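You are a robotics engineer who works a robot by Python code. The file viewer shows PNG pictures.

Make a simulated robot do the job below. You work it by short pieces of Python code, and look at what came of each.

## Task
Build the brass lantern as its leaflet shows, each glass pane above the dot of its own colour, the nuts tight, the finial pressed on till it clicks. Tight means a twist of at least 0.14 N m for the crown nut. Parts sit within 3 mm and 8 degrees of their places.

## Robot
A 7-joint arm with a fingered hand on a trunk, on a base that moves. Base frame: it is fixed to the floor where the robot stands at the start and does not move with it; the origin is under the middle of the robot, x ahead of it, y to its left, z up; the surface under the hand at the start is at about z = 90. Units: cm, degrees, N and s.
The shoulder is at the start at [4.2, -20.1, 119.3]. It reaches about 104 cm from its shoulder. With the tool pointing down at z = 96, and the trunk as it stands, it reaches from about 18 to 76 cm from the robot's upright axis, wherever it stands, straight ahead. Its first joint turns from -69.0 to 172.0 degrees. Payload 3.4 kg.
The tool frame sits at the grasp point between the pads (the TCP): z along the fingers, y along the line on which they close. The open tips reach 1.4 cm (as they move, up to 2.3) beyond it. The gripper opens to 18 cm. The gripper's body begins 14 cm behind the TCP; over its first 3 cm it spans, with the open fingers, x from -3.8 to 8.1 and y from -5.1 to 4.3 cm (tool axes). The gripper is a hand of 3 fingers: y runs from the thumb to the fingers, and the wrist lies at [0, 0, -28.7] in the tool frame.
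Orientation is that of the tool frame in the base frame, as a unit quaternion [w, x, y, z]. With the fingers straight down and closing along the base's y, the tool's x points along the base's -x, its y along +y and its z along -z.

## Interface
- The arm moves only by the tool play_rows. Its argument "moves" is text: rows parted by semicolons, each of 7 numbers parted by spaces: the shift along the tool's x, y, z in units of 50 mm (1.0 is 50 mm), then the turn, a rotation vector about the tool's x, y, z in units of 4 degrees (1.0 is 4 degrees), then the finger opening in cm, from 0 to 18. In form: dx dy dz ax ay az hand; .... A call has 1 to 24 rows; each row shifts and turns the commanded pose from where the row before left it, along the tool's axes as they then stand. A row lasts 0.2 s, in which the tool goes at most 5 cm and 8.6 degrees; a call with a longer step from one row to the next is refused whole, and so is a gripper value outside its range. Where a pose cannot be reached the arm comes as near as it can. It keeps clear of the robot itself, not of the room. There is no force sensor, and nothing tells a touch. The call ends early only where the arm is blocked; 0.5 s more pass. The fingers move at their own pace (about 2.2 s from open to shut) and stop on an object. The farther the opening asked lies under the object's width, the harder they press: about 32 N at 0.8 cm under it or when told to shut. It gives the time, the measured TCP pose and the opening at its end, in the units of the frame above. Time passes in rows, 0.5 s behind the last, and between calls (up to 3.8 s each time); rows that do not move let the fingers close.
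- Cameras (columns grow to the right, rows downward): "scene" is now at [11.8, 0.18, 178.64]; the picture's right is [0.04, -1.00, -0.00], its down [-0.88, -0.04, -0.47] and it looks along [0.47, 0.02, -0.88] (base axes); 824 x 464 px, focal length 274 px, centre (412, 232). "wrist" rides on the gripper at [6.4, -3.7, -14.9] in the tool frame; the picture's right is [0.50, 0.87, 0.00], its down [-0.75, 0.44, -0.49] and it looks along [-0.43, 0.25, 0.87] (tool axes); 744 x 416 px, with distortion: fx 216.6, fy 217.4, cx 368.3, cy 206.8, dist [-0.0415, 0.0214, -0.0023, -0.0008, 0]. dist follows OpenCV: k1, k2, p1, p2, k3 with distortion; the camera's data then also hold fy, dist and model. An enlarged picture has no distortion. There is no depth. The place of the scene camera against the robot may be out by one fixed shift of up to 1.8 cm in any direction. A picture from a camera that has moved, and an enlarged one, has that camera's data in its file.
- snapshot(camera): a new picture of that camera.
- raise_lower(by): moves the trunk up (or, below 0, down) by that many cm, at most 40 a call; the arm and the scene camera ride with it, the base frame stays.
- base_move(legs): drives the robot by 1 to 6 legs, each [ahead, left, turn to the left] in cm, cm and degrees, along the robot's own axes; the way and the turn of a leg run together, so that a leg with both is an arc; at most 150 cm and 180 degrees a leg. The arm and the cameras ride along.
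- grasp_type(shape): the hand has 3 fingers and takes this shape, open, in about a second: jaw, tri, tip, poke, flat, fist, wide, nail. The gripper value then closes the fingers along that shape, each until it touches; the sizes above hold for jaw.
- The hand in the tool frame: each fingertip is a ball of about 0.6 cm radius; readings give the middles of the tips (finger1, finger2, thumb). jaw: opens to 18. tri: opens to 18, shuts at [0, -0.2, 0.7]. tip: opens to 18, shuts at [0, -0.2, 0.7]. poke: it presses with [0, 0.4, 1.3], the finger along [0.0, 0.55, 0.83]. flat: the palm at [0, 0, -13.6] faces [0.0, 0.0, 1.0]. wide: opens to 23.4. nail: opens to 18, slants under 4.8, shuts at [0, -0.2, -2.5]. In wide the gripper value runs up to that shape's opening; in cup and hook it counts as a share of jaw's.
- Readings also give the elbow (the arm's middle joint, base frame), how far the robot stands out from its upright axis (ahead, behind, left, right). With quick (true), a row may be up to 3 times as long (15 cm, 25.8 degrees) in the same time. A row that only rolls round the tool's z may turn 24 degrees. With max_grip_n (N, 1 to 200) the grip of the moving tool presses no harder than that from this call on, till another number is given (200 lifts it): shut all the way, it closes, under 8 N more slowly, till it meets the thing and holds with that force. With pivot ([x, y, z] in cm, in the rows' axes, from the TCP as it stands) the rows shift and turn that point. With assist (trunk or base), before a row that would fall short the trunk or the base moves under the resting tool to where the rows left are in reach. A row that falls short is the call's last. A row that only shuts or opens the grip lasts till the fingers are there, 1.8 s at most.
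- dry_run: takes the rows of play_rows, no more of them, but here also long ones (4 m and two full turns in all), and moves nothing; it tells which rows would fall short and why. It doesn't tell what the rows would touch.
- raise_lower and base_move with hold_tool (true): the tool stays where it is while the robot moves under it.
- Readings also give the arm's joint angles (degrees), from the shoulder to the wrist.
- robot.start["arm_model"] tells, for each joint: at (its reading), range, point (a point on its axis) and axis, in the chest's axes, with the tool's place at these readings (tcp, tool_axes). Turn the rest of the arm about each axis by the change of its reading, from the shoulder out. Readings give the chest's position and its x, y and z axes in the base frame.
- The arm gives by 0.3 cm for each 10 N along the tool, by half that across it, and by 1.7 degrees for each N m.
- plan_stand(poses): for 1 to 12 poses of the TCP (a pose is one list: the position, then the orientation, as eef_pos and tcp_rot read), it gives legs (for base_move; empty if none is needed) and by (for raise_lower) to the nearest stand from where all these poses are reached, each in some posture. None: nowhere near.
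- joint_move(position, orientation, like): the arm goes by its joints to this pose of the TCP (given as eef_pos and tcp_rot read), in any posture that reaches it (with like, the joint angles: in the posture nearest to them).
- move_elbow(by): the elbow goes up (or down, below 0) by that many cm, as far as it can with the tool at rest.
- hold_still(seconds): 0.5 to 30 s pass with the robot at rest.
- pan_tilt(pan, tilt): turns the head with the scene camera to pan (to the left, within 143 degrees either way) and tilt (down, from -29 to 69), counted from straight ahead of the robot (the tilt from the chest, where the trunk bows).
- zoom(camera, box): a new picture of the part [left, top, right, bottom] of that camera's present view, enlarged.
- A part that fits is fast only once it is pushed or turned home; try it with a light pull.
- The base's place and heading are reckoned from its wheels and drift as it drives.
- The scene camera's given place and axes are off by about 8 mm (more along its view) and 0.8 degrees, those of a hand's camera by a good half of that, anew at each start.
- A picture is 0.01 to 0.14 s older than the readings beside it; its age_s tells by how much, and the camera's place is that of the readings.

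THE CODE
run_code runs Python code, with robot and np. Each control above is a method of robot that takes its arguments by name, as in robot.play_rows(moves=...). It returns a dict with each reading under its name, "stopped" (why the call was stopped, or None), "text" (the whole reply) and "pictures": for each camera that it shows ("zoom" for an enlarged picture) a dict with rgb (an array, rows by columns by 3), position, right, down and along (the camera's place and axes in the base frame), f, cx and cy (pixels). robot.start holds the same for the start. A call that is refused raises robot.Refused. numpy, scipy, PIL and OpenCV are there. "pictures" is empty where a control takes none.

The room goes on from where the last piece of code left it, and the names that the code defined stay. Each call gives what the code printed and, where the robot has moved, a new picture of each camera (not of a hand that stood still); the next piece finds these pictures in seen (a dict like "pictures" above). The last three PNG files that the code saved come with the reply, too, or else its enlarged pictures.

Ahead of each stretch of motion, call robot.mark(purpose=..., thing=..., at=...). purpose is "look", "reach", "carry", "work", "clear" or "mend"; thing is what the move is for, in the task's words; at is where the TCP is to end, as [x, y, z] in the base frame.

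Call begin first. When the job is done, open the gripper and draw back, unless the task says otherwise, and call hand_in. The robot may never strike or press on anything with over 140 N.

Request:
begin()

```text
The code runs in /workdir/runs/start0.
time: 0.0
eef_pos: [48.12, 20.89, 124.35]
tcp_rot: [0.0, 0.0, 1.0, 0.0]
finger_gap: 17.98
shape: jaw
fingertips: [[8.3, 4.83, 0.72], [-8.23, 4.72, 0.7], [0.07, -9.61, 0.68]]
joint angles: [120.7, -10.1, -66.6, 68.4, 109.6, -115.2, -1.7]
elbow: [37.03, -10.22, 136.87]
trunk travel left (down, up): [-30.0, 24.2]
robot x, y, heading: [-0.03, 0.01, 0.2]
stands out: [57.3, 25.6, 26.5, 27.0]
chest position: [2.58, -0.15, 119.35]
chest axes: [[0.9972, 0.0001, -0.0753], [0.0, 1.0, 0.0007], [0.0753, -0.0007, 0.9972]]
head pan, tilt: [2.3, 61.6]
at 0 s; pictures: scene, wrist
```

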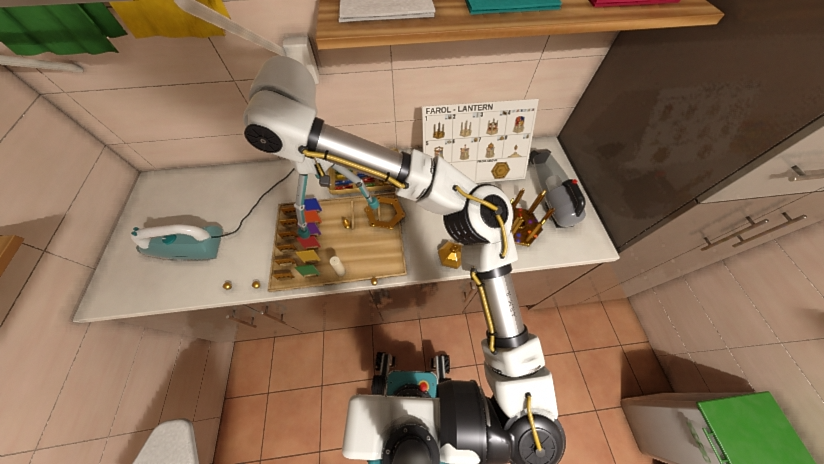

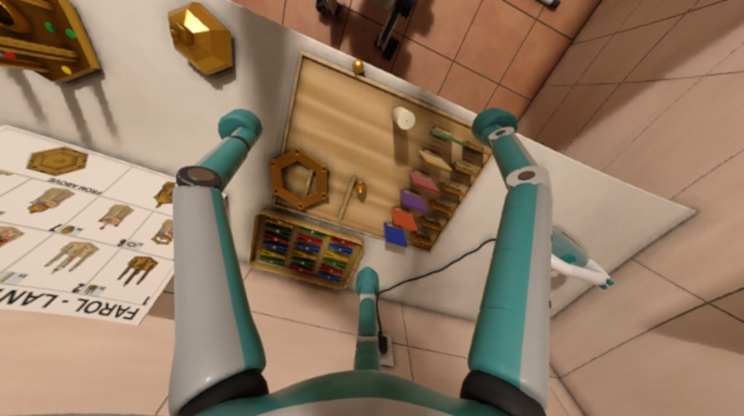

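```python
import json
from PIL import Image
print(robot.start.keys())
print(robot.start['arm_model'])
print(robot.start['text'])
def save(p,name,scale=1):
    im=Image.fromarray(np.asarray(p['rgb']).astype(np.uint8))
    if scale!=1: im=im.resize((int(im.width*scale),int(im.height*scale)),Image.LANCZOS)
    im.save(name)
for k,p in robot.start['pictures'].items(): print(k,{a:b for a,b in p.items() if a!='rgb'})
r=robot.zoom(camera='scene',box=[410,90,550,190]); print(r['text']); z1=r['pictures']['zoom']; print({a:b for a,b in z1.items() if a!='rgb'}, z1['rgb'].shape)
save(z1,'a.png')
r=robot.zoom(camera='scene',box=[260,160,420,300]); z2=r['pictures']['zoom']; save(z2,'b.png')
r=robot.zoom(camera='scene',box=[430,170,590,280]); z3=r['pictures']['zoom']; save(z3,'c.png')
```

```text
dict_keys(['stopped', 'text', 'time', 'eef_pos', 'tcp_rot', 'finger_gap', 'shape', 'fingertips', 'joint angles', 'elbow', 'trunk travel left (down, up)', 'robot x, y, heading', 'stands out', 'chest position', 'chest axes', 'head pan, tilt', 'pictures', 'arm_model'])
{'at': [120.69, -10.05, -66.64, 68.43, 109.59, -115.16, -1.72], 'range': [[-66.0, 170.0], [-23.0, 147.0], [-147.0, 147.0], [2.0, 144.0], [-164.0, 164.0], [-115.0, 115.0], [-172.0, 172.0]], 'point': [[1.6, -12.52, 0.05], [1.6, -20.01, 0.05], [11.35, -17.99, 5.88], [33.02, -10.38, 20.32], [35.87, -0.64, 26.36], [42.33, 21.03, 37.14], [42.76, 21.03, 31.66]], 'axis': [[-0.0001, -1.0, 0.0007], [0.5133, -0.0007, -0.8582], [0.8451, 0.1748, 0.5052], [-0.4118, -0.3898, 0.8237], [-0.0063, 0.9051, 0.4252], [0.9966, -0.0293, 0.0773], [0.0773, -0.0008, -0.997]], 'slides': [False, False, False, False, False, False, False], 'tcp': [44.55, 21.01, 8.5], 'tool_axes': [[-0.997, -0.0006, -0.0773], [-0.0006, 1.0, -0.0008], [0.0773, -0.0008, -0.997]]}
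time: 0.0
eef_pos: [48.12, 20.89, 124.35]
tcp_rot: [0.0, 0.0, 1.0, 0.0]
finger_gap: 17.98
shape: jaw
fingertips: [[8.3, 4.83, 0.72], [-8.23, 4.72, 0.7], [0.07, -9.61, 0.68]]
joint angles: [120.7, -10.1, -66.6, 68.4, 109.6, -115.2, -1.7]
elbow: [37.03, -10.22, 136.87]
trunk travel left (down, up): [-30.0, 24.2]
robot x, y, heading: [-0.03, 0.01, 0.2]
stands out: [57.3, 25.6, 26.5, 27.0]
chest position: [2.58, -0.15, 119.35]
chest axes: [[0.9972, 0.0001, -0.0753], [0.0, 1.0, 0.0007], [0.0753, -0.0007, 0.9972]]
head pan, tilt: [2.3, 61.6]
scene {'position': array([ 11.8 ,   0.18, 178.64]), 'right': array([ 4.050e-02, -9.992e-01, -9.000e-04]), 'down': array([-0.8806, -0.0353, -0.4725]), 'along': array([ 0.4721,  0.0199, -0.8813]), 'f': 273.5, 'cx': 412.0, 'cy': 232.0, 'age_s': 0.101}
wrist {'position': array([ 41.76,  17.09, 139.15]), 'right': array([-0.4995,  0.8663,  0.0023]), 'down': array([0.7557, 0.4346, 0.49  ]), 'along': array([ 0.4235,  0.2465, -0.8717]), 'f': 216.6, 'cx': 368.3, 'cy': 206.8, 'fy': 217.4, 'dist': array([-0.0415,  0.0214, -0.0023, -0.0008,  0.    ]), 'model': 'radial', 'age_s': 0.099}
4.64 times; it has an f, cx and cy of its own
{'position': array([ 11.8 ,   0.18, 178.64]), 'right': array([ 4.050e-02, -9.992e-01, -9.000e-04]), 'down': array([-0.8806, -0.0353, -0.4725]), 'along': array([ 0.4721,  0.0199, -0.8813]), 'f': 1269.0, 'cx': 96.5, 'cy': 658.9, 'age_s': 0.101} (464, 824, 3)
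at 0 s; pictures: a.png, b.png, c.png
```

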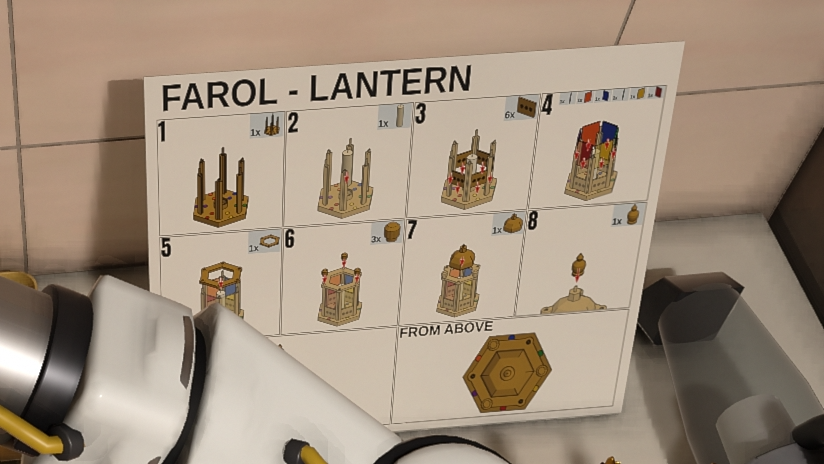

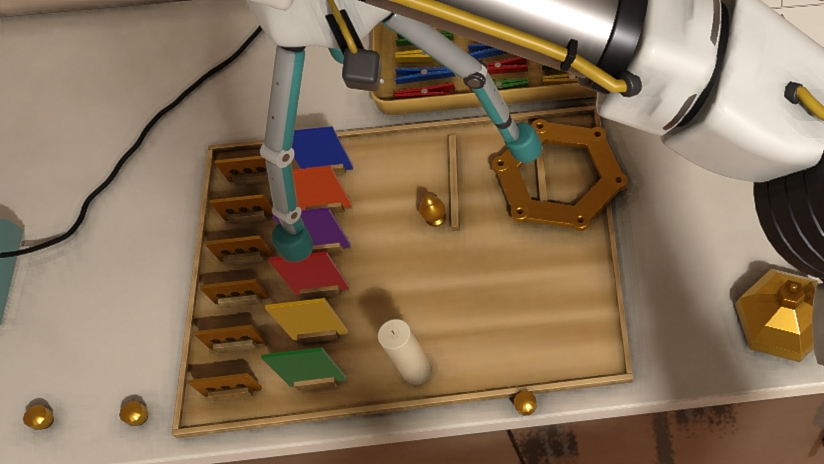

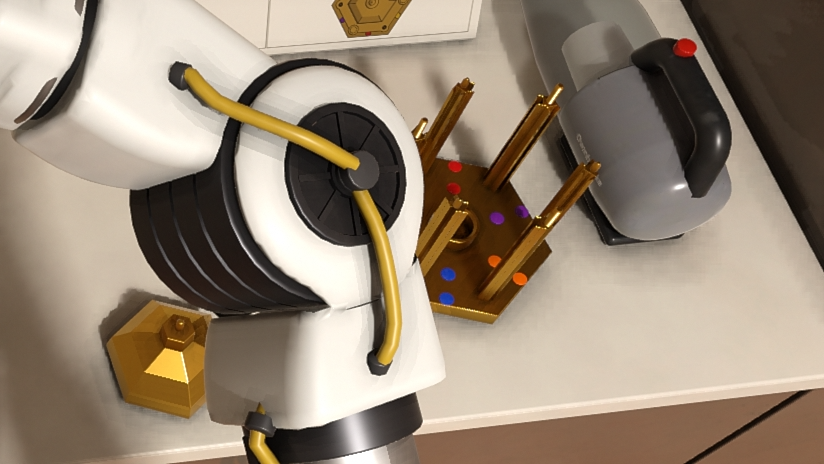

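```python
def zoom(cam,box,name=None,scale=1):
    r=robot.zoom(camera=cam,box=list(box)); z=r['pictures']['zoom']
    if name: save(z,name,scale)
    return z
zoom('scene',[420,108,482,143],'a.png',1.5)
zoom('scene',[476,106,538,141],'b.png',1.5)
zoom('scene',[420,135,535,185],'c.png',1.5)
```

```text
at 0 s; pictures: a.png, b.png, c.png
```

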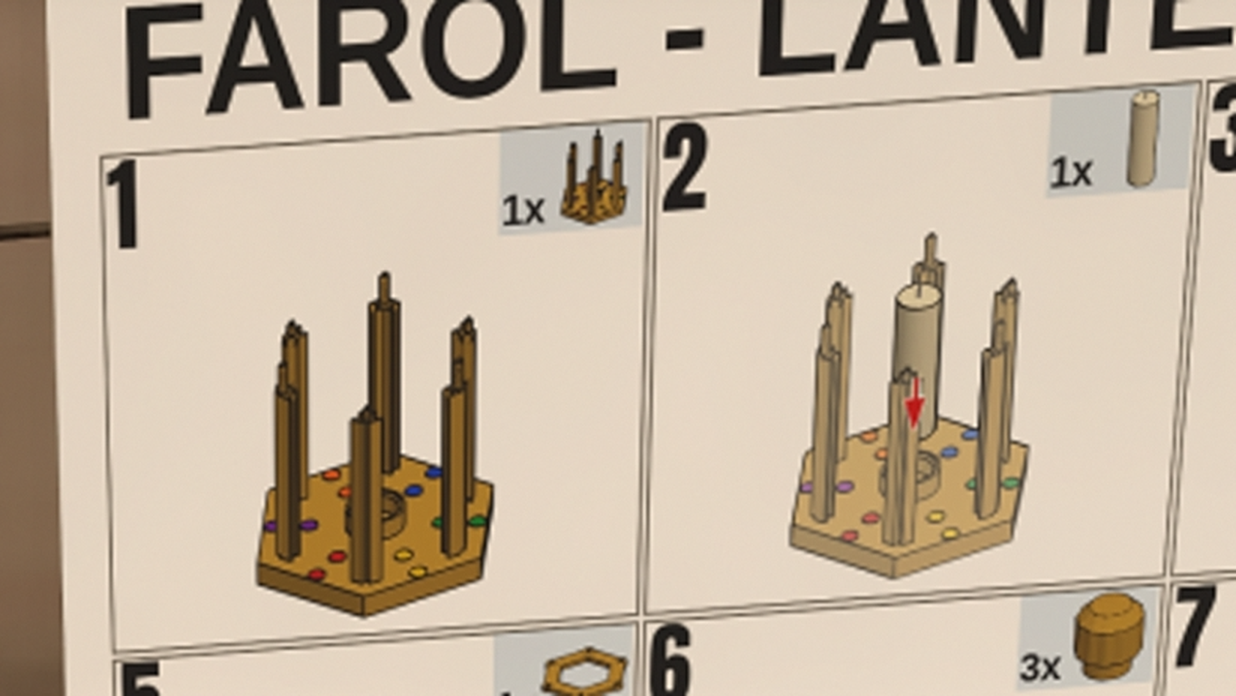

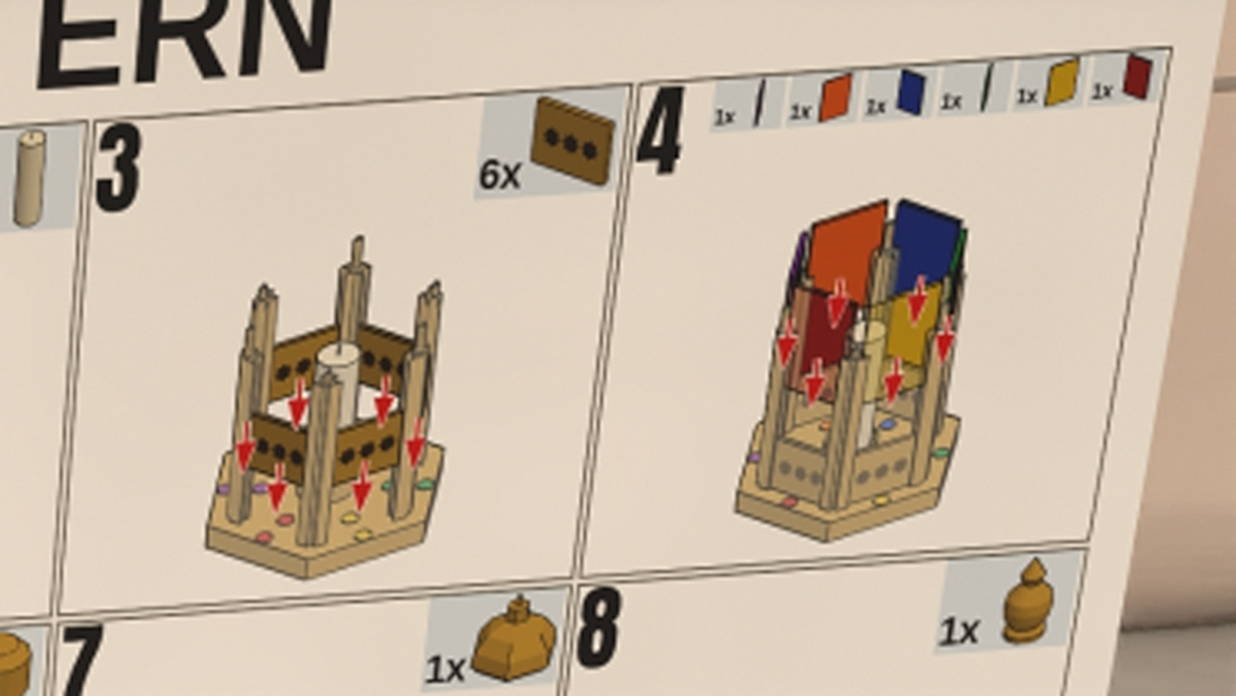

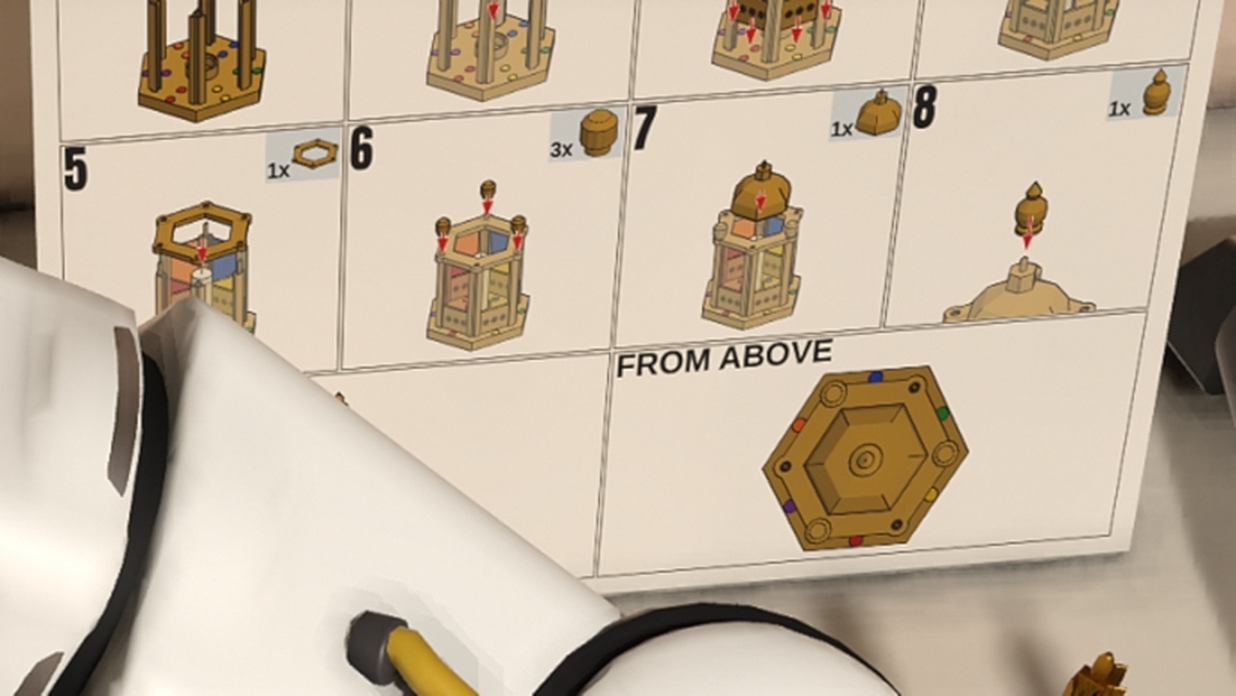

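```python
zoom('scene',[420,135,482,170],'a.png',1.5)
zoom('scene',[472,132,534,167],'b.png',1.5)
zoom('wrist',[0,110,200,330],'c.png',1.5)
```

```text
at 0 s; pictures: a.png, b.png, c.png
```

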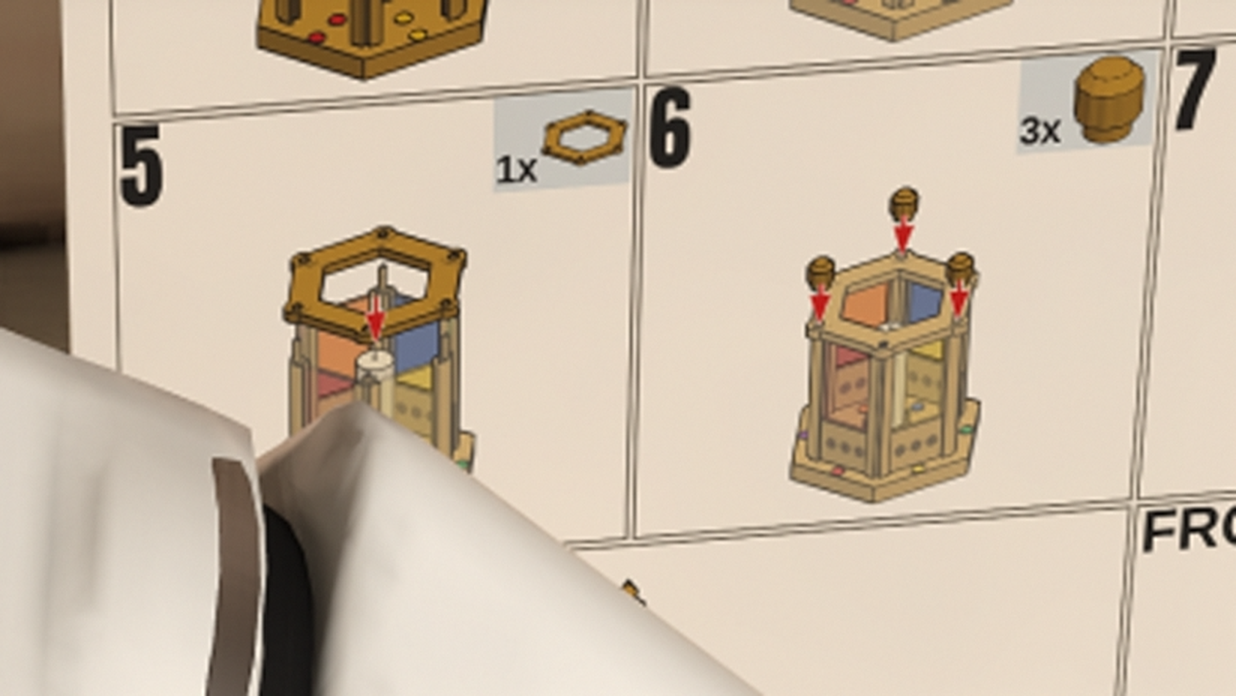

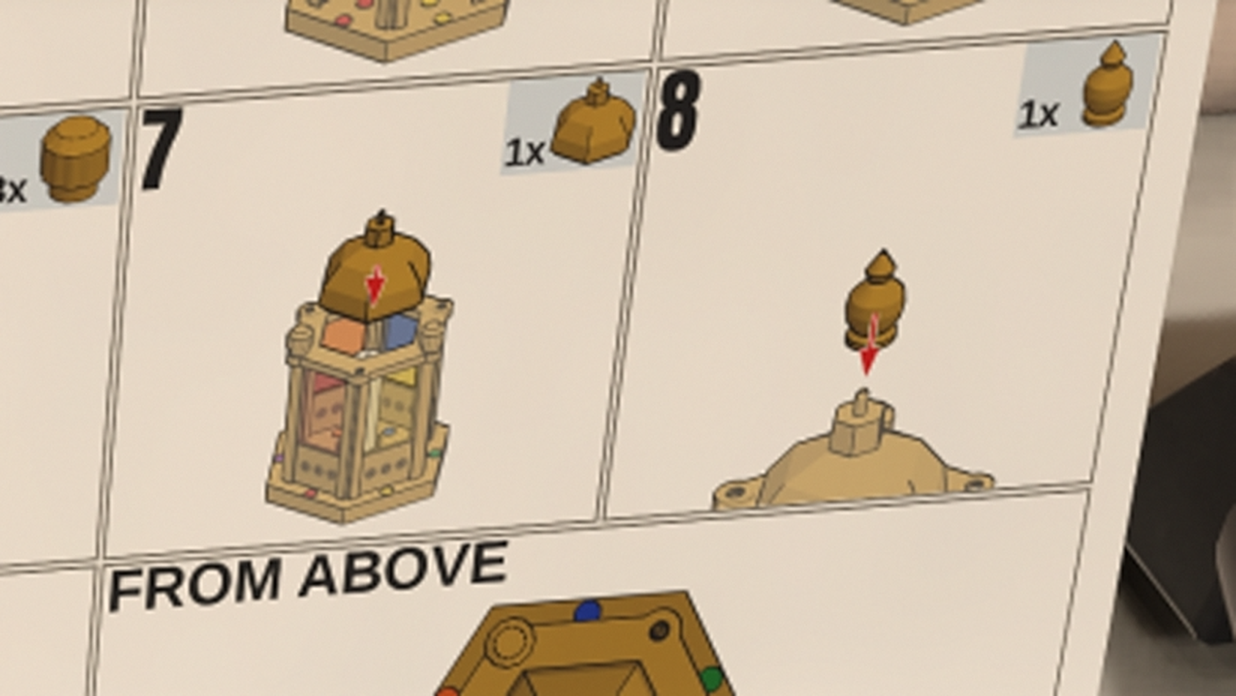

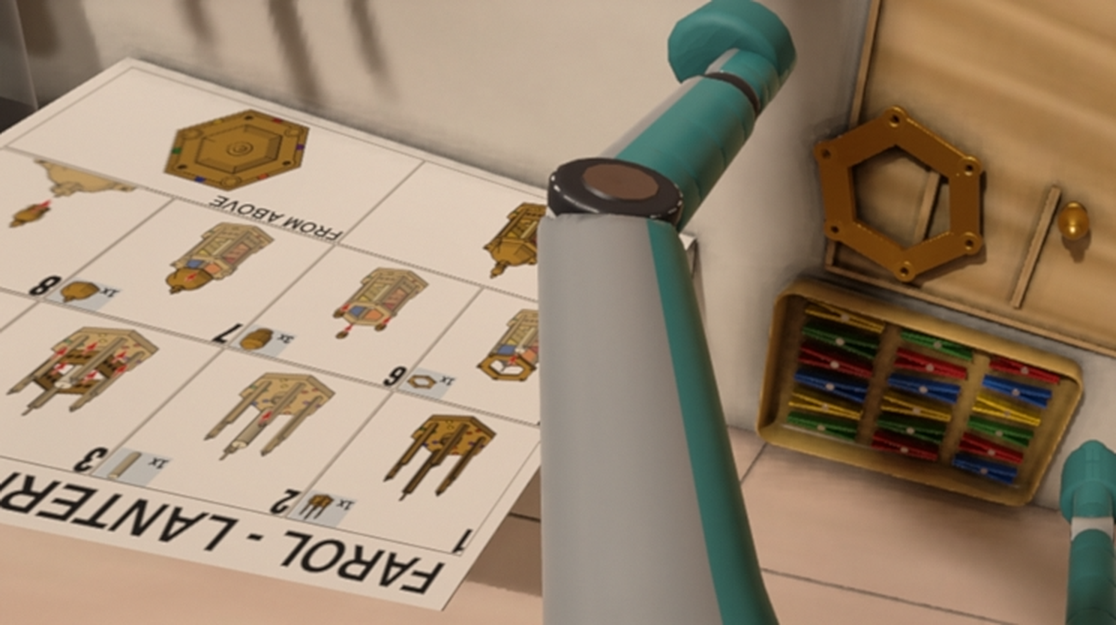

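```python
zw1=zoom('wrist',[370,95,500,260],'a.png',1.5)
zw2=zoom('wrist',[255,135,385,235],'b.png',1.5)
zw3=zoom('wrist',[0,0,250,100],'c.png',1.5)
print({a:b for a,b in zw1.items() if a!='rgb'})
```

```text
{'position': array([ 41.76,  17.09, 139.15]), 'right': array([-0.4995,  0.8663,  0.0023]), 'down': array([0.7557, 0.4346, 0.49  ]), 'along': array([ 0.4235,  0.2465, -0.8717]), 'f': 540.8, 'cx': 202.4, 'cy': 281.8, 'age_s': 0.099}
at 0 s; pictures: a.png, b.png, c.png
```

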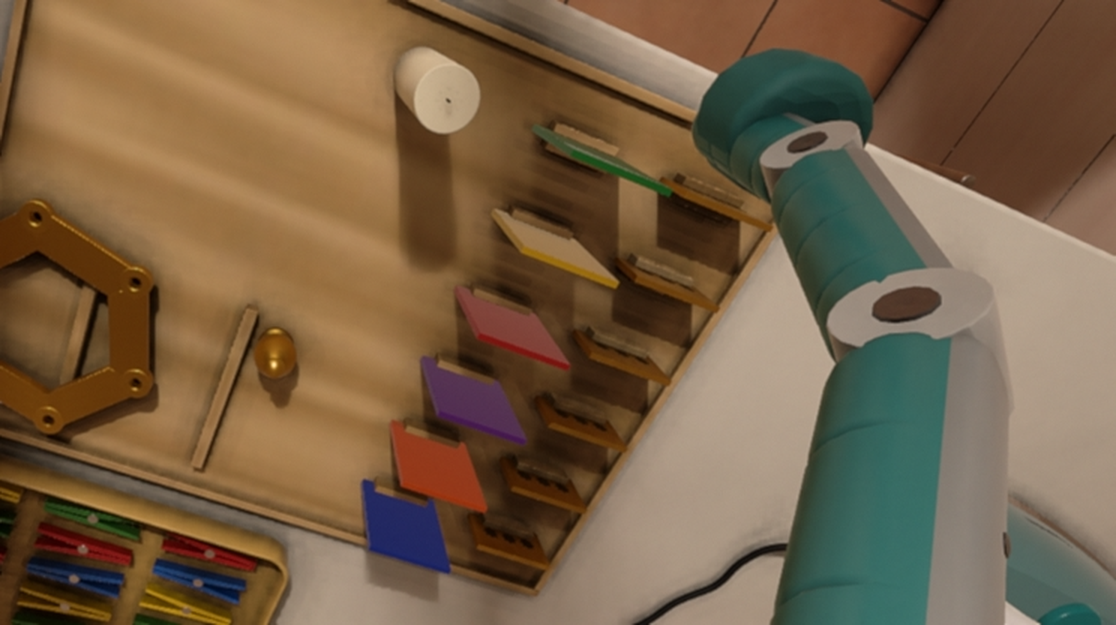

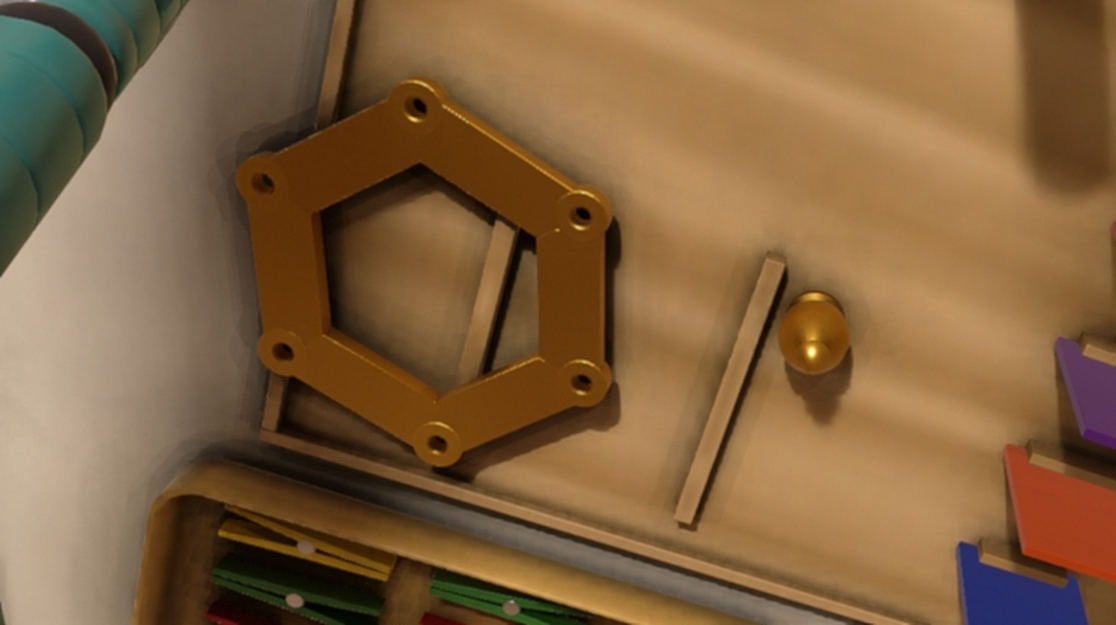

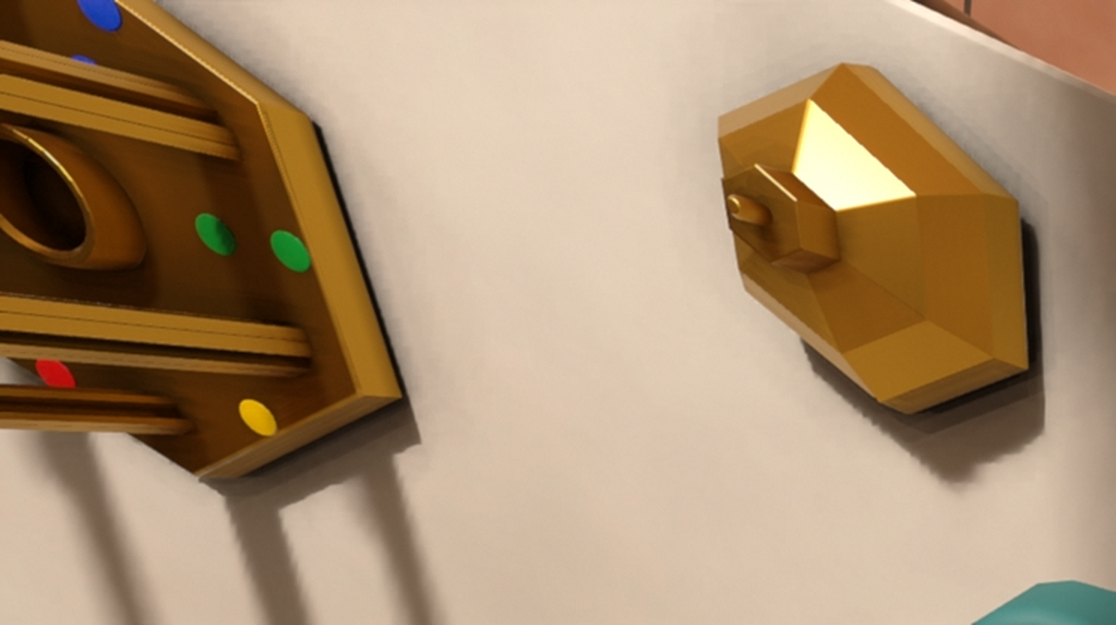

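```python
import cv2
from scipy.spatial.transform import Rotation as Rot
from scipy.optimize import least_squares
np.set_printoptions(precision=2,suppress=True,linewidth=160)
def camR(p): return np.array([p['right'],p['down'],p['along']]).T
def ray(p,u,v):
    if p.get('dist') is not None and 'dist' in p:
        K=np.array([[p['f'],0,p['cx']],[0,p.get('fy',p['f']),p['cy']],[0,0,1]])
        xy=cv2.undistortPoints(np.array([[[u,v]]],float),K,np.array(p['dist'],float))[0,0]
    else: xy=np.array([(u-p['cx'])/p['f'],(v-p['cy'])/p.get('fy',p['f'])])
    d=camR(p)@np.array([xy[0],xy[1],1.]); return np.array(p['position'],float),d/np.linalg.norm(d)
def onz(p,u,v,z):
    o,d=ray(p,u,v); return o+d*(z-o[2])/d[2]
def proj(p,X):
    X=np.atleast_2d(np.array(X,float)); c=(X-p['position'])@camR(p)
    x=c[:,0]/c[:,2]; y=c[:,1]/c[:,2]
    if 'dist' in p:
        k1,k2,p1,p2,k3=p['dist']; r2=x*x+y*y; k=1+k1*r2+k2*r2*r2
        x,y=x*k+2*p1*x*y+p2*(r2+2*x*x), y*k+p1*(r2+2*y*y)+2*p2*x*y
    return np.stack([p['f']*x+p['cx'],p.get('fy',p['f'])*y+p['cy']],1)
def tri(rays):
    A=np.zeros((3,3));b=np.zeros(3)
    for o,d in rays:
        M=np.eye(3)-np.outer(d,d);A+=M;b+=M@o
    X=np.linalg.solve(A,b); return X,[round(float(np.linalg.norm(np.cross(X-o,d))),2) for o,d in rays]
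S=1.5
print('candle top',tri([ray(z2,394,333),ray(zw1,447/S,99/S)]))
print('finial tip',tri([ray(z2,424,191),ray(zw2,812/S,365/S)]))
for a,b in [((541,126),(437,442)),((598,133),(282,350)),((621,180),(262,181)),((582,219),(418,106)),((520,212),(582,213)),((501,162),(582,381))]:
    print('ring hole',tri([ray(z2,*a),ray(zw2,b[0]/S,b[1]/S)]))
print('dome pin',tri([ray(z3,181,322),ray(zw3,735/S,205/S)]))
print('green TL',tri([ray(z2,262,356),ray(zw1,670/S,193/S)]),'TR',tri([ray(z2,324,348),ray(zw1,534/S,128/S)]))
print('yellow TL',tri([ray(z2,265,305),ray(zw1,617/S,286/S)]),'TR',tri([ray(z2,326,298),ray(zw1,493/S,212/S)]))
print('blue TR',tri([ray(z2,332,128),ray(zw1,367/S,549/S)]))
for n,uv in dict(nut1=(38,417),nut2=(133,411),nut3=(525,403),trayFL=(174,434),trayFR=(632,380),trayBL=(209,147),candle=(416,372)).items(): print(n,onz(z2,*uv,91))
for n,uv in dict(cup=(460,226),blue=(447,274),blueo=(446,298),or_=(494,261),oro=(520,279),pu=(497,218),puo=(523,212),red=(454,188),redo=(455,166)).items(): print(n,onz(z3,*uv,91.5))
s0=robot.start['pictures']['scene']
for uv in [(75,321),(618,260),(557,137),(140,172),(445,184),(527,179)]: print(uv,onz(s0,*uv,90))
```

```text
candle top (array([ 42.98,  25.42, 100.03]), [0.04, 0.04])
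finial tip (array([59.84, 25.77, 97.77]), [0.07, 0.07])
ring hole (array([73.11, 15.56, 91.43]), [0.14, 0.14])
ring hole (array([72.26,  8.82, 91.5 ]), [0.08, 0.08])
ring hole (array([66.5 ,  5.83, 90.59]), [0.08, 0.08])
ring hole (array([60.89,  9.87, 91.01]), [0.01, 0.01])
ring hole (array([61.32, 16.69, 91.53]), [0.1, 0.1])
ring hole (array([67.39, 19.48, 92.11]), [0.05, 0.05])
dome pin (array([ 50.5 , -12.34,  97.46]), [0.03, 0.03])
green TL (array([41.1 , 38.32, 97.59]), [0.03, 0.03]) TR (array([41.82, 31.07, 98.75]), [1.06, 1.06])
yellow TL (array([46.24, 39.18, 97.81]), [0.06, 0.06]) TR (array([ 45.75,  30.86, 101.43]), [1.05, 1.05])
blue TR (array([73.34, 41.08, 89.07]), [0.06, 0.06])
nut1 [36.23 62.13 91.  ]
nut2 [37.21 52.89 91.  ]
nut3 [39.61 13.95 91.  ]
trayFL [35.07 48.13 91.  ]
trayFR [42.44  3.38 91.  ]
trayBL [68.75 53.86 91.  ]
candle [42.41 25.38 91.  ]
cup [ 63.59 -37.87  91.5 ]
blue [ 58.8  -36.07  91.5 ]
blueo [ 56.5  -35.66  91.5 ]
or_ [ 60.23 -40.27  91.5 ]
oro [ 58.57 -42.2   91.5 ]
pu [ 64.54 -41.22  91.5 ]
puo [ 65.24 -43.6   91.5 ]
red [ 67.49 -37.92  91.5 ]
redo [ 69.82 -38.35  91.5 ]
(75, 321) [ 23.43 106.45  90.  ]
(618, 260) [ 51.1  -69.97  90.  ]
(557, 137) [110.54 -61.28  90.  ]
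(140, 172) [ 83.12 116.73  90.  ]
(445, 184) [ 81.91 -10.31  90.  ]
(527, 179) [ 85.82 -43.95  90.  ]
at 0 s; pictures: none, as the robot has not moved
```

```python
import time
zoom('scene',[285,150,400,245],'a.png',1.5)
zoom('wrist',[320,250,420,380],'b.png',1.5)
zoom('scene',[262,232,352,292],'c.png',1.5)
```

```text
at 0 s; pictures: a.png, b.png, c.png
```

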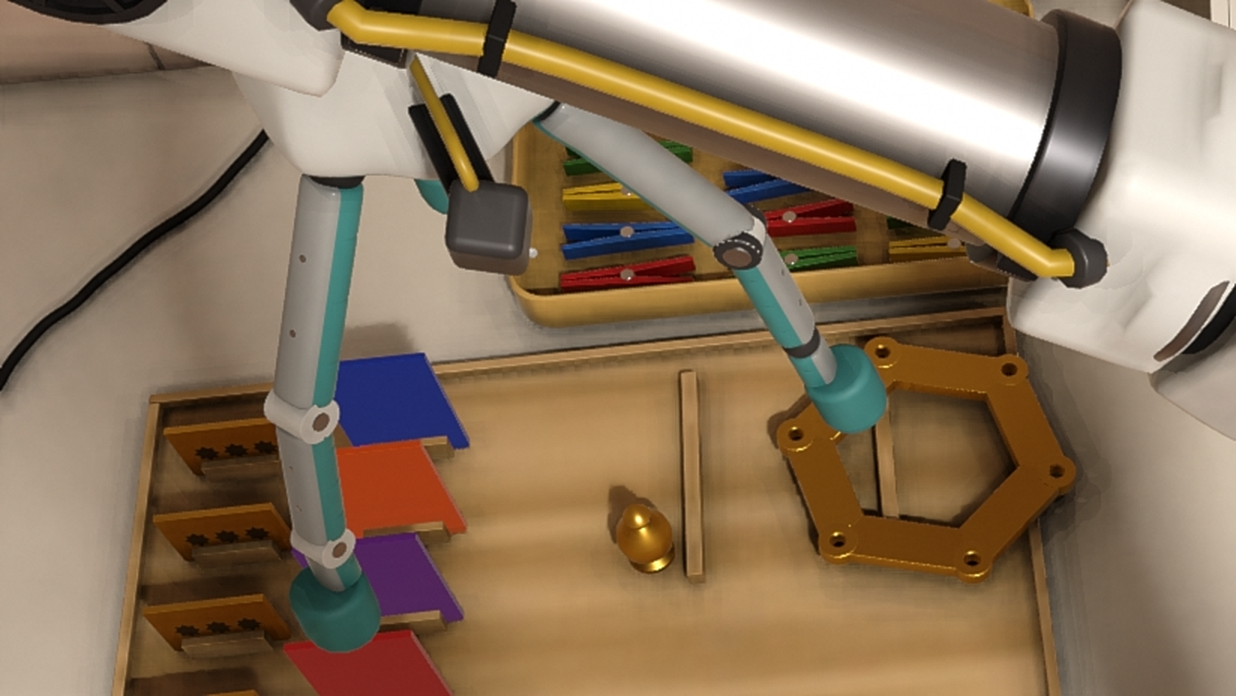

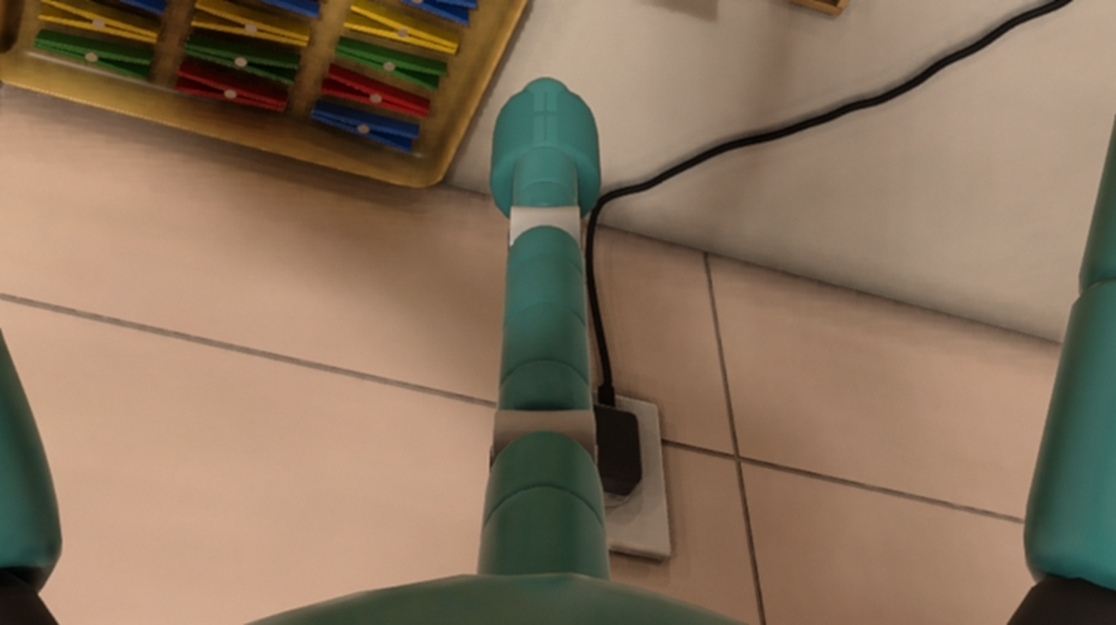

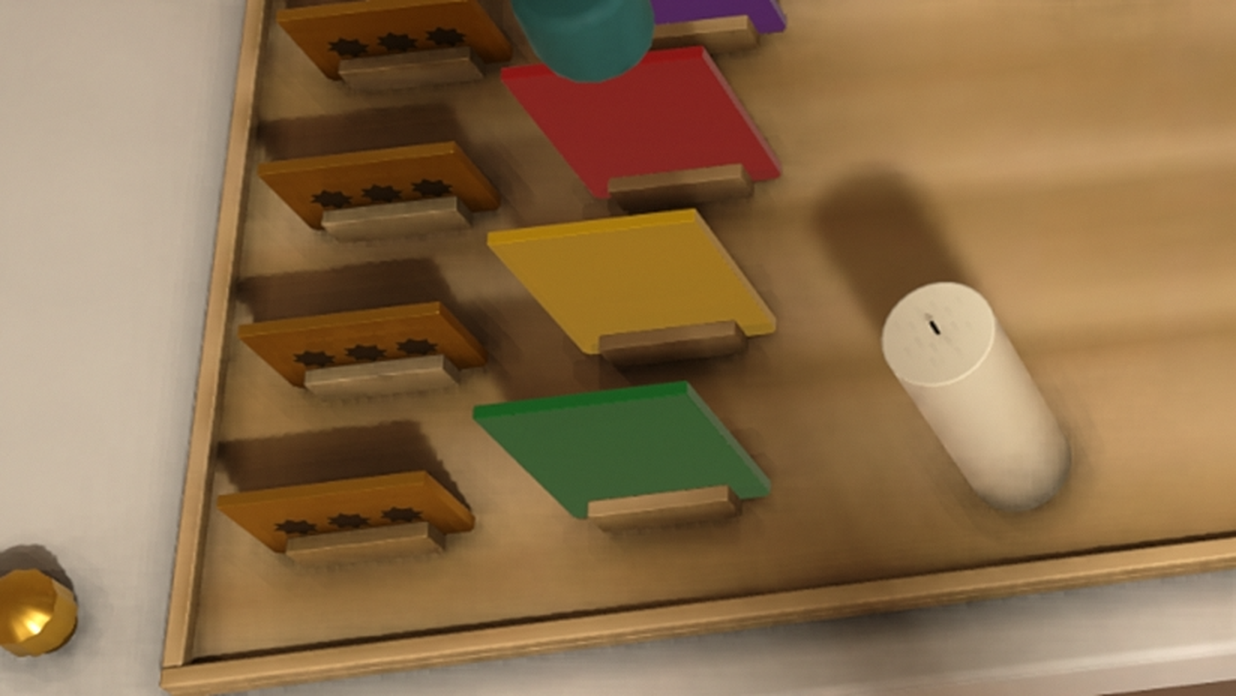

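```python
AM=robot.start['arm_model']
q0=np.array(AM['at']); AX=np.array(AM['axis']); AX/=np.linalg.norm(AX,axis=1)[:,None]; PT=np.array(AM['point']); RNG=np.array(AM['range'])
T0=np.array(AM['tcp']); R0=np.array(AM['tool_axes']).T
def fk(q):
    R=np.eye(3);t=np.zeros(3); pts=[]
    for i in range(7):
        pts.append(R@PT[i]+t)
        Ri=Rot.from_rotvec(AX[i]*np.radians(q[i]-q0[i])).as_matrix()
        t=t+R@(PT[i]-Ri@PT[i]); R=R@Ri
    return R@T0+t,R@R0,np.array(pts)
def Rdown(yaw):  # yaw = heading of tool +y axis in the base frame (deg)
    a=np.radians(yaw); y=np.array([np.cos(a),np.sin(a),0]); z=np.array([0,0,-1.]); return np.array([np.cross(y,z),y,z]).T
def quat(R):
    q=Rot.from_matrix(R).as_quat(); return [float(q[3]),float(q[0]),float(q[1]),float(q[2])]
def q2R(q): return Rot.from_quat([q[1],q[2],q[3],q[0]]).as_matrix()
print(quat(Rdown(90)))
poses=[[66,48,93.5]+quat(Rdown(9)),[38,44,93.5]+quat(Rdown(9)),[36,62,91]+quat(Rdown(9)),[63.6,-37.9,118]+quat(Rdown(9)),[68,-42,96]+quat(Rdown(-45)),[67,13,92]+quat(Rdown(9))]
print(robot.plan_stand(poses=poses)['text'])
zoom('scene',[340,330,480,464],'a.png',1.2)
zoom('scene',[280,0,740,200],'b.png',1.2)
```

```text
[0.0, 3.061616997868383e-17, 1.0, 0.0]
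legs: [[7.5, 7.5, 0.0], [0.0, 0.0, 60.0]]
by: 0.0
at 0 s; pictures: scene, wrist, a.png, b.png
```

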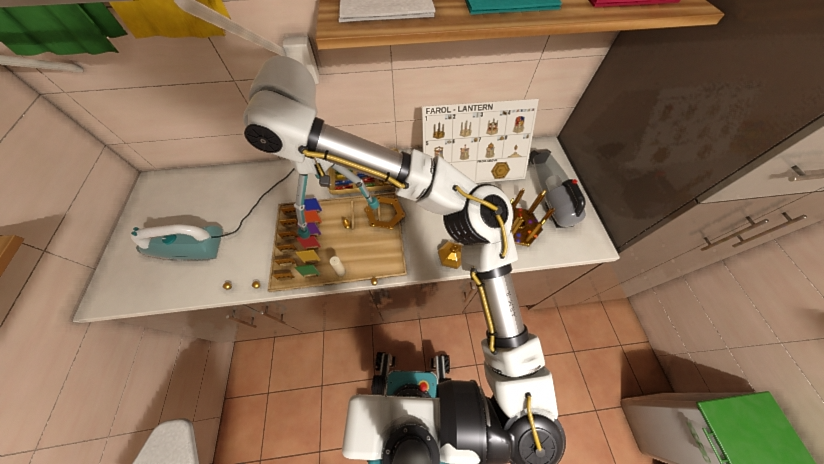

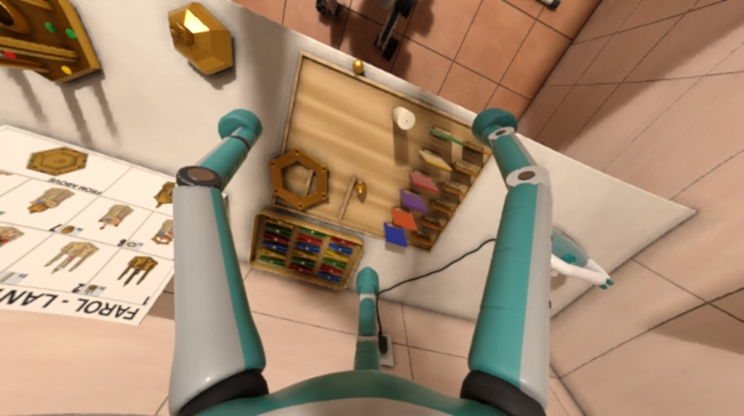

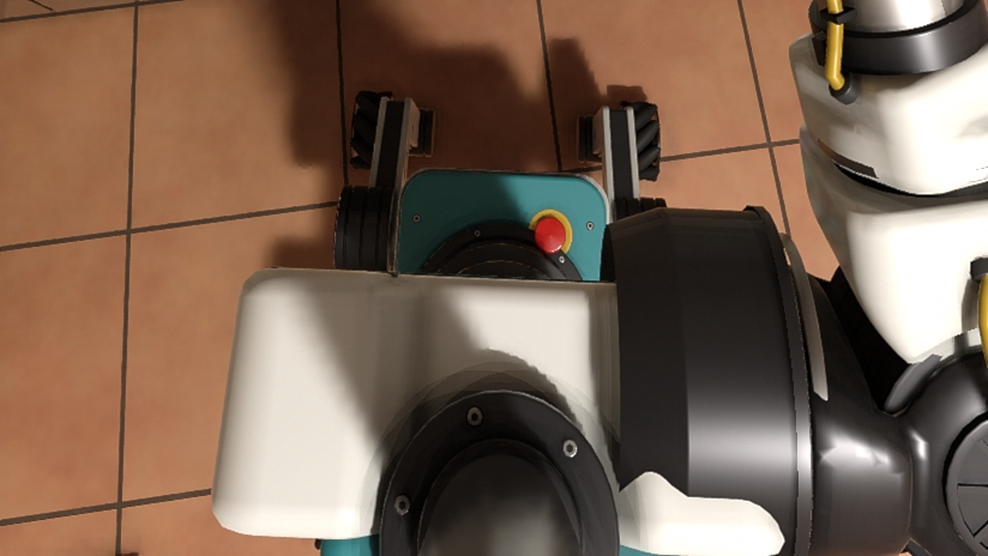

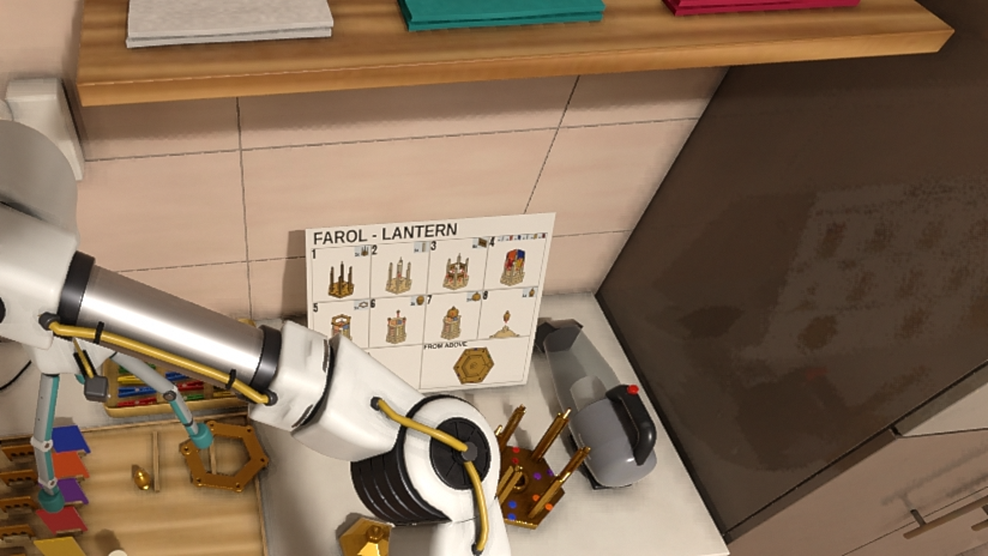

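```python
def ik_all(pc,Rc,n=25,seed=0):
    rng=np.random.default_rng(seed); out=[]
    mid=RNG.mean(1); half=(RNG[:,1]-RNG[:,0])/2
    for k in range(n):
        qs=q0+rng.normal(0,25,7); qs[6]=rng.uniform(-150,150); qs=np.clip(qs,RNG[:,0]+1,RNG[:,1]-1)
        def f(q):
            p,R,_=fk(q); m=np.minimum(q-RNG[:,0],RNG[:,1]-q)
            return np.r_[p-pc,30*Rot.from_matrix(R@Rc.T).as_rotvec(),0.004*np.maximum(0,30-m)]
        s=least_squares(f,qs,bounds=(RNG[:,0],RNG[:,1]),max_nfev=60)
        if np.linalg.norm(s.fun[:6])<0.1: out.append((np.minimum(s.x-RNG[:,0],RNG[:,1]-s.x).min(),s.x))
    out.sort(key=lambda a:-a[0]); return out
def chest(x,y,h,up):
    Rc=Rot.from_euler('z',h,degrees=True).as_matrix(); return np.array([x,y,119.35+up])+Rc@np.array([2.0,0,0]),Rc@Rot.from_euler('y',3.5,degrees=True).as_matrix()
tests={'farvent':([66,48,93.5],9),'nearvent':([38,44,93.5],9),'nut1':([36,62,91],60),'lanfar':([68,-42,112],-45),'fin':([63.6,-37.9,117],0),'lannear':([59,-34,112],135),'nut3':([39.6,14,91],60)}
for th,sr in [(10,17),(20,16),(28,15)]:
    n=-(25.5*np.cos(np.radians(th))+21.5*np.sin(np.radians(th))+2.2)+39.5
    x=n*0.988-sr*0.156;y=n*0.156+sr*0.988
    c,Rc=chest(x,y,9+th,8); print(th,round(x,1),round(y,1))
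    for k,(p,yaw) in tests.items():
        o=ik_all(Rc.T@(np.array(p)-c),Rc.T@Rdown(yaw),n=5)
        print('  ',k,(round(o[0][0],1),o[0][1].round(0)) if o else None)
```

```text
10 5.7 18.1
   farvent (np.float64(25.8), array([ 91.,   3., -94.,  66.,  89., -85.,  73.]))
   nearvent (np.float64(25.3), array([ 91.,   9., -96., 119.,  85., -85., 120.]))
   nut1 (np.float64(4.7), array([ 86., -18., -95.,  80.,  83., -86.,  58.]))
   lanfar (np.float64(8.8), array([ 138.,   84., -119.,   69.,   88., -106.,   48.]))
   fin (np.float64(27.6), array([ 11., 119., -16.,  82., 120., -87.,   5.]))
   lannear (np.float64(21.9), array([  44.,  110.,  -35.,  102.,  106.,  -93., -116.]))
   nut3 None
20 3.4 16.7
   farvent (np.float64(34.7), array([  95.,   14., -101.,   69.,   96.,  -80.,   75.]))
   nearvent (np.float64(23.6), array([ 91.,  19., -96., 120.,  85., -85., 122.]))
   nut1 (np.float64(15.4), array([ 83.,  -8., -91.,  82.,  80., -89.,  59.]))
   lanfar (np.float64(13.3), array([  47.,  101.,  -35.,   70.,   94., -102.,   47.]))
   fin (np.float64(24.7), array([ 32., 120., -36.,  83., 116., -90.,   6.]))
   lannear (np.float64(25.6), array([  52.,  121.,  -51.,  102.,  110.,  -88., -119.]))
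   nut3 None
28 2.3 15.6
   farvent (np.float64(33.3), array([ 94.,  24., -99.,  74.,  93., -82.,  77.]))
   nearvent (np.float64(21.5), array([ 91.,  27., -96., 123.,  84., -85., 123.]))
   nut1 (np.float64(24.1), array([ 87.,   1., -94.,  85.,  84., -85.,  62.]))
   lanfar (np.float64(29.0), array([ 35., 118., -50.,  69., 117., -86.,  41.]))
   fin (np.float64(21.3), array([ 44., 126., -50.,  84., 116., -90.,   5.]))
   lannear (np.float64(18.7), array([  63.,  128.,  -61.,  103.,  109.,  -90., -119.]))
   nut3 None
at 0 s; pictures: none, as the robot has not moved
```

```python
for e in [2,30,60,90,120,135,144]:
    q=q0.copy(); q[3]=e; p,R,pts=fk(q); print(e,round(np.linalg.norm(pts[5]-pts[1]),1), round(np.linalg.norm(p-28.7*R[:,2]-pts[1]),1))
for th,sr,up in [(17,15,12),(20,14,12),(20,14,18)]:
    n=-(25.5*np.cos(np.radians(th))+21.5*np.sin(np.radians(th))+2.2)+39.5
    x=n*0.988-sr*0.156;y=n*0.156+sr*0.988
    c,Rc=chest(x,y,9+th,up); print(th,round(x,1),round(y,1),up)
    for k,(p,yaw) in tests.items():
        o=ik_all(Rc.T@(np.array(p)-c),Rc.T@Rdown(yaw),n=6)
        print('  ',k,(round(o[0][0],1),o[0][1].round(0)) if o else None)
```

```text
2 74.5 74.5
30 75.1 75.1
60 70.8 70.8
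90 61.7 61.7
120 48.4 48.4
135 40.4 40.4
144 35.3 35.3
17 4.2 15.9 12
   farvent (np.float64(30.7), array([ 86.,   8., -92.,  64.,  84., -84.,  73.]))
   nearvent (np.float64(27.7), array([ 86.,  14., -97., 116.,  79., -85., 120.]))
   nut1 (np.float64(9.5), array([ 81., -13., -94.,  76.,  78., -86.,  56.]))
   lanfar (np.float64(28.6), array([ 22., 108., -28.,  74., 108., -86.,  48.]))
   fin (np.float64(28.7), array([ 31., 117., -35.,  89., 114., -86.,   9.]))
   lannear (np.float64(29.7), array([  53.,  117.,  -53.,  106.,  107.,  -85., -115.]))
   nut3 None
20 3.7 14.8 12
   farvent (np.float64(32.3), array([  92.,    9., -104.,   63.,   96.,  -77.,   74.]))
   nearvent (np.float64(28.2), array([ 86.,  16., -97., 116.,  79., -85., 121.]))
   nut1 (np.float64(11.5), array([ 81., -11., -94.,  75.,  79., -85.,  56.]))
   lanfar (np.float64(29.6), array([ 30., 110., -38.,  76., 110., -85.,  49.]))
   fin (np.float64(28.0), array([ 37., 119., -41.,  90., 114., -86.,  10.]))
   lannear (np.float64(27.8), array([  60.,  119.,  -58.,  107.,  105.,  -87., -114.]))
   nut3 None
20 3.7 14.8 18
   farvent (np.float64(31.3), array([ 81.,   8., -92.,  59.,  81., -80.,  72.]))
   nearvent (np.float64(31.0), array([  95.,   11., -116.,  113.,   81.,  -66.,  123.]))
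   nut1 (np.float64(10.4), array([ 73., -13., -94.,  70.,  72., -84.,  54.]))
   lanfar (np.float64(30.0), array([ 51., 104., -55.,  79., 101., -85.,  51.]))
   fin (np.float64(30.0), array([ 50., 114., -53.,  94., 106., -85.,  13.]))
   lannear (np.float64(30.0), array([  72.,  116.,  -73.,  109.,   98.,  -85., -112.]))
   nut3 None
at 0 s; pictures: none, as the robot has not moved
```

```python
zs1=zoom('scene',[262,232,352,292]); zs2=zoom('scene',[262,190,352,250],'a.png',1.5)
zw4=zoom('wrist',[415,120,495,190],'b.png',1.5); zw5=zoom('wrist',[375,185,465,260],'c.png',1.5)
for n,uv in dict(v1L=(219,499),v1R=(424,476),v2L=(240,329),v2R=(440,306),v3L=(258,167),v3R=(454,146)).items(): print(n,onz(zs1,uv[0]/S,uv[1]/S,94.3))
for n,uv in dict(gL=(474,411),gR=(686,386),yL=(488,237),yR=(695,213),rL=(502,72),rR=(703,50)).items(): print(n,onz(zs1,uv[0]/S,uv[1]/S,97.7))
```

```text
v1L [39.43 46.42 94.3 ]
v1R [40.33 40.88 94.3 ]
v2L [44.49 47.25 94.3 ]
v2R [45.42 41.71 94.3 ]
v3L [49.57 48.14 94.3 ]
v3R [50.48 42.56 94.3 ]
gL [41.06 38.35 97.7 ]
gR [42.01 32.77 97.7 ]
yL [46.17 39.21 97.7 ]
yR [47.13 33.61 97.7 ]
rL [51.3  40.06 97.7 ]
rR [52.23 34.45 97.7 ]
at 0 s; pictures: a.png, b.png, c.png
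```

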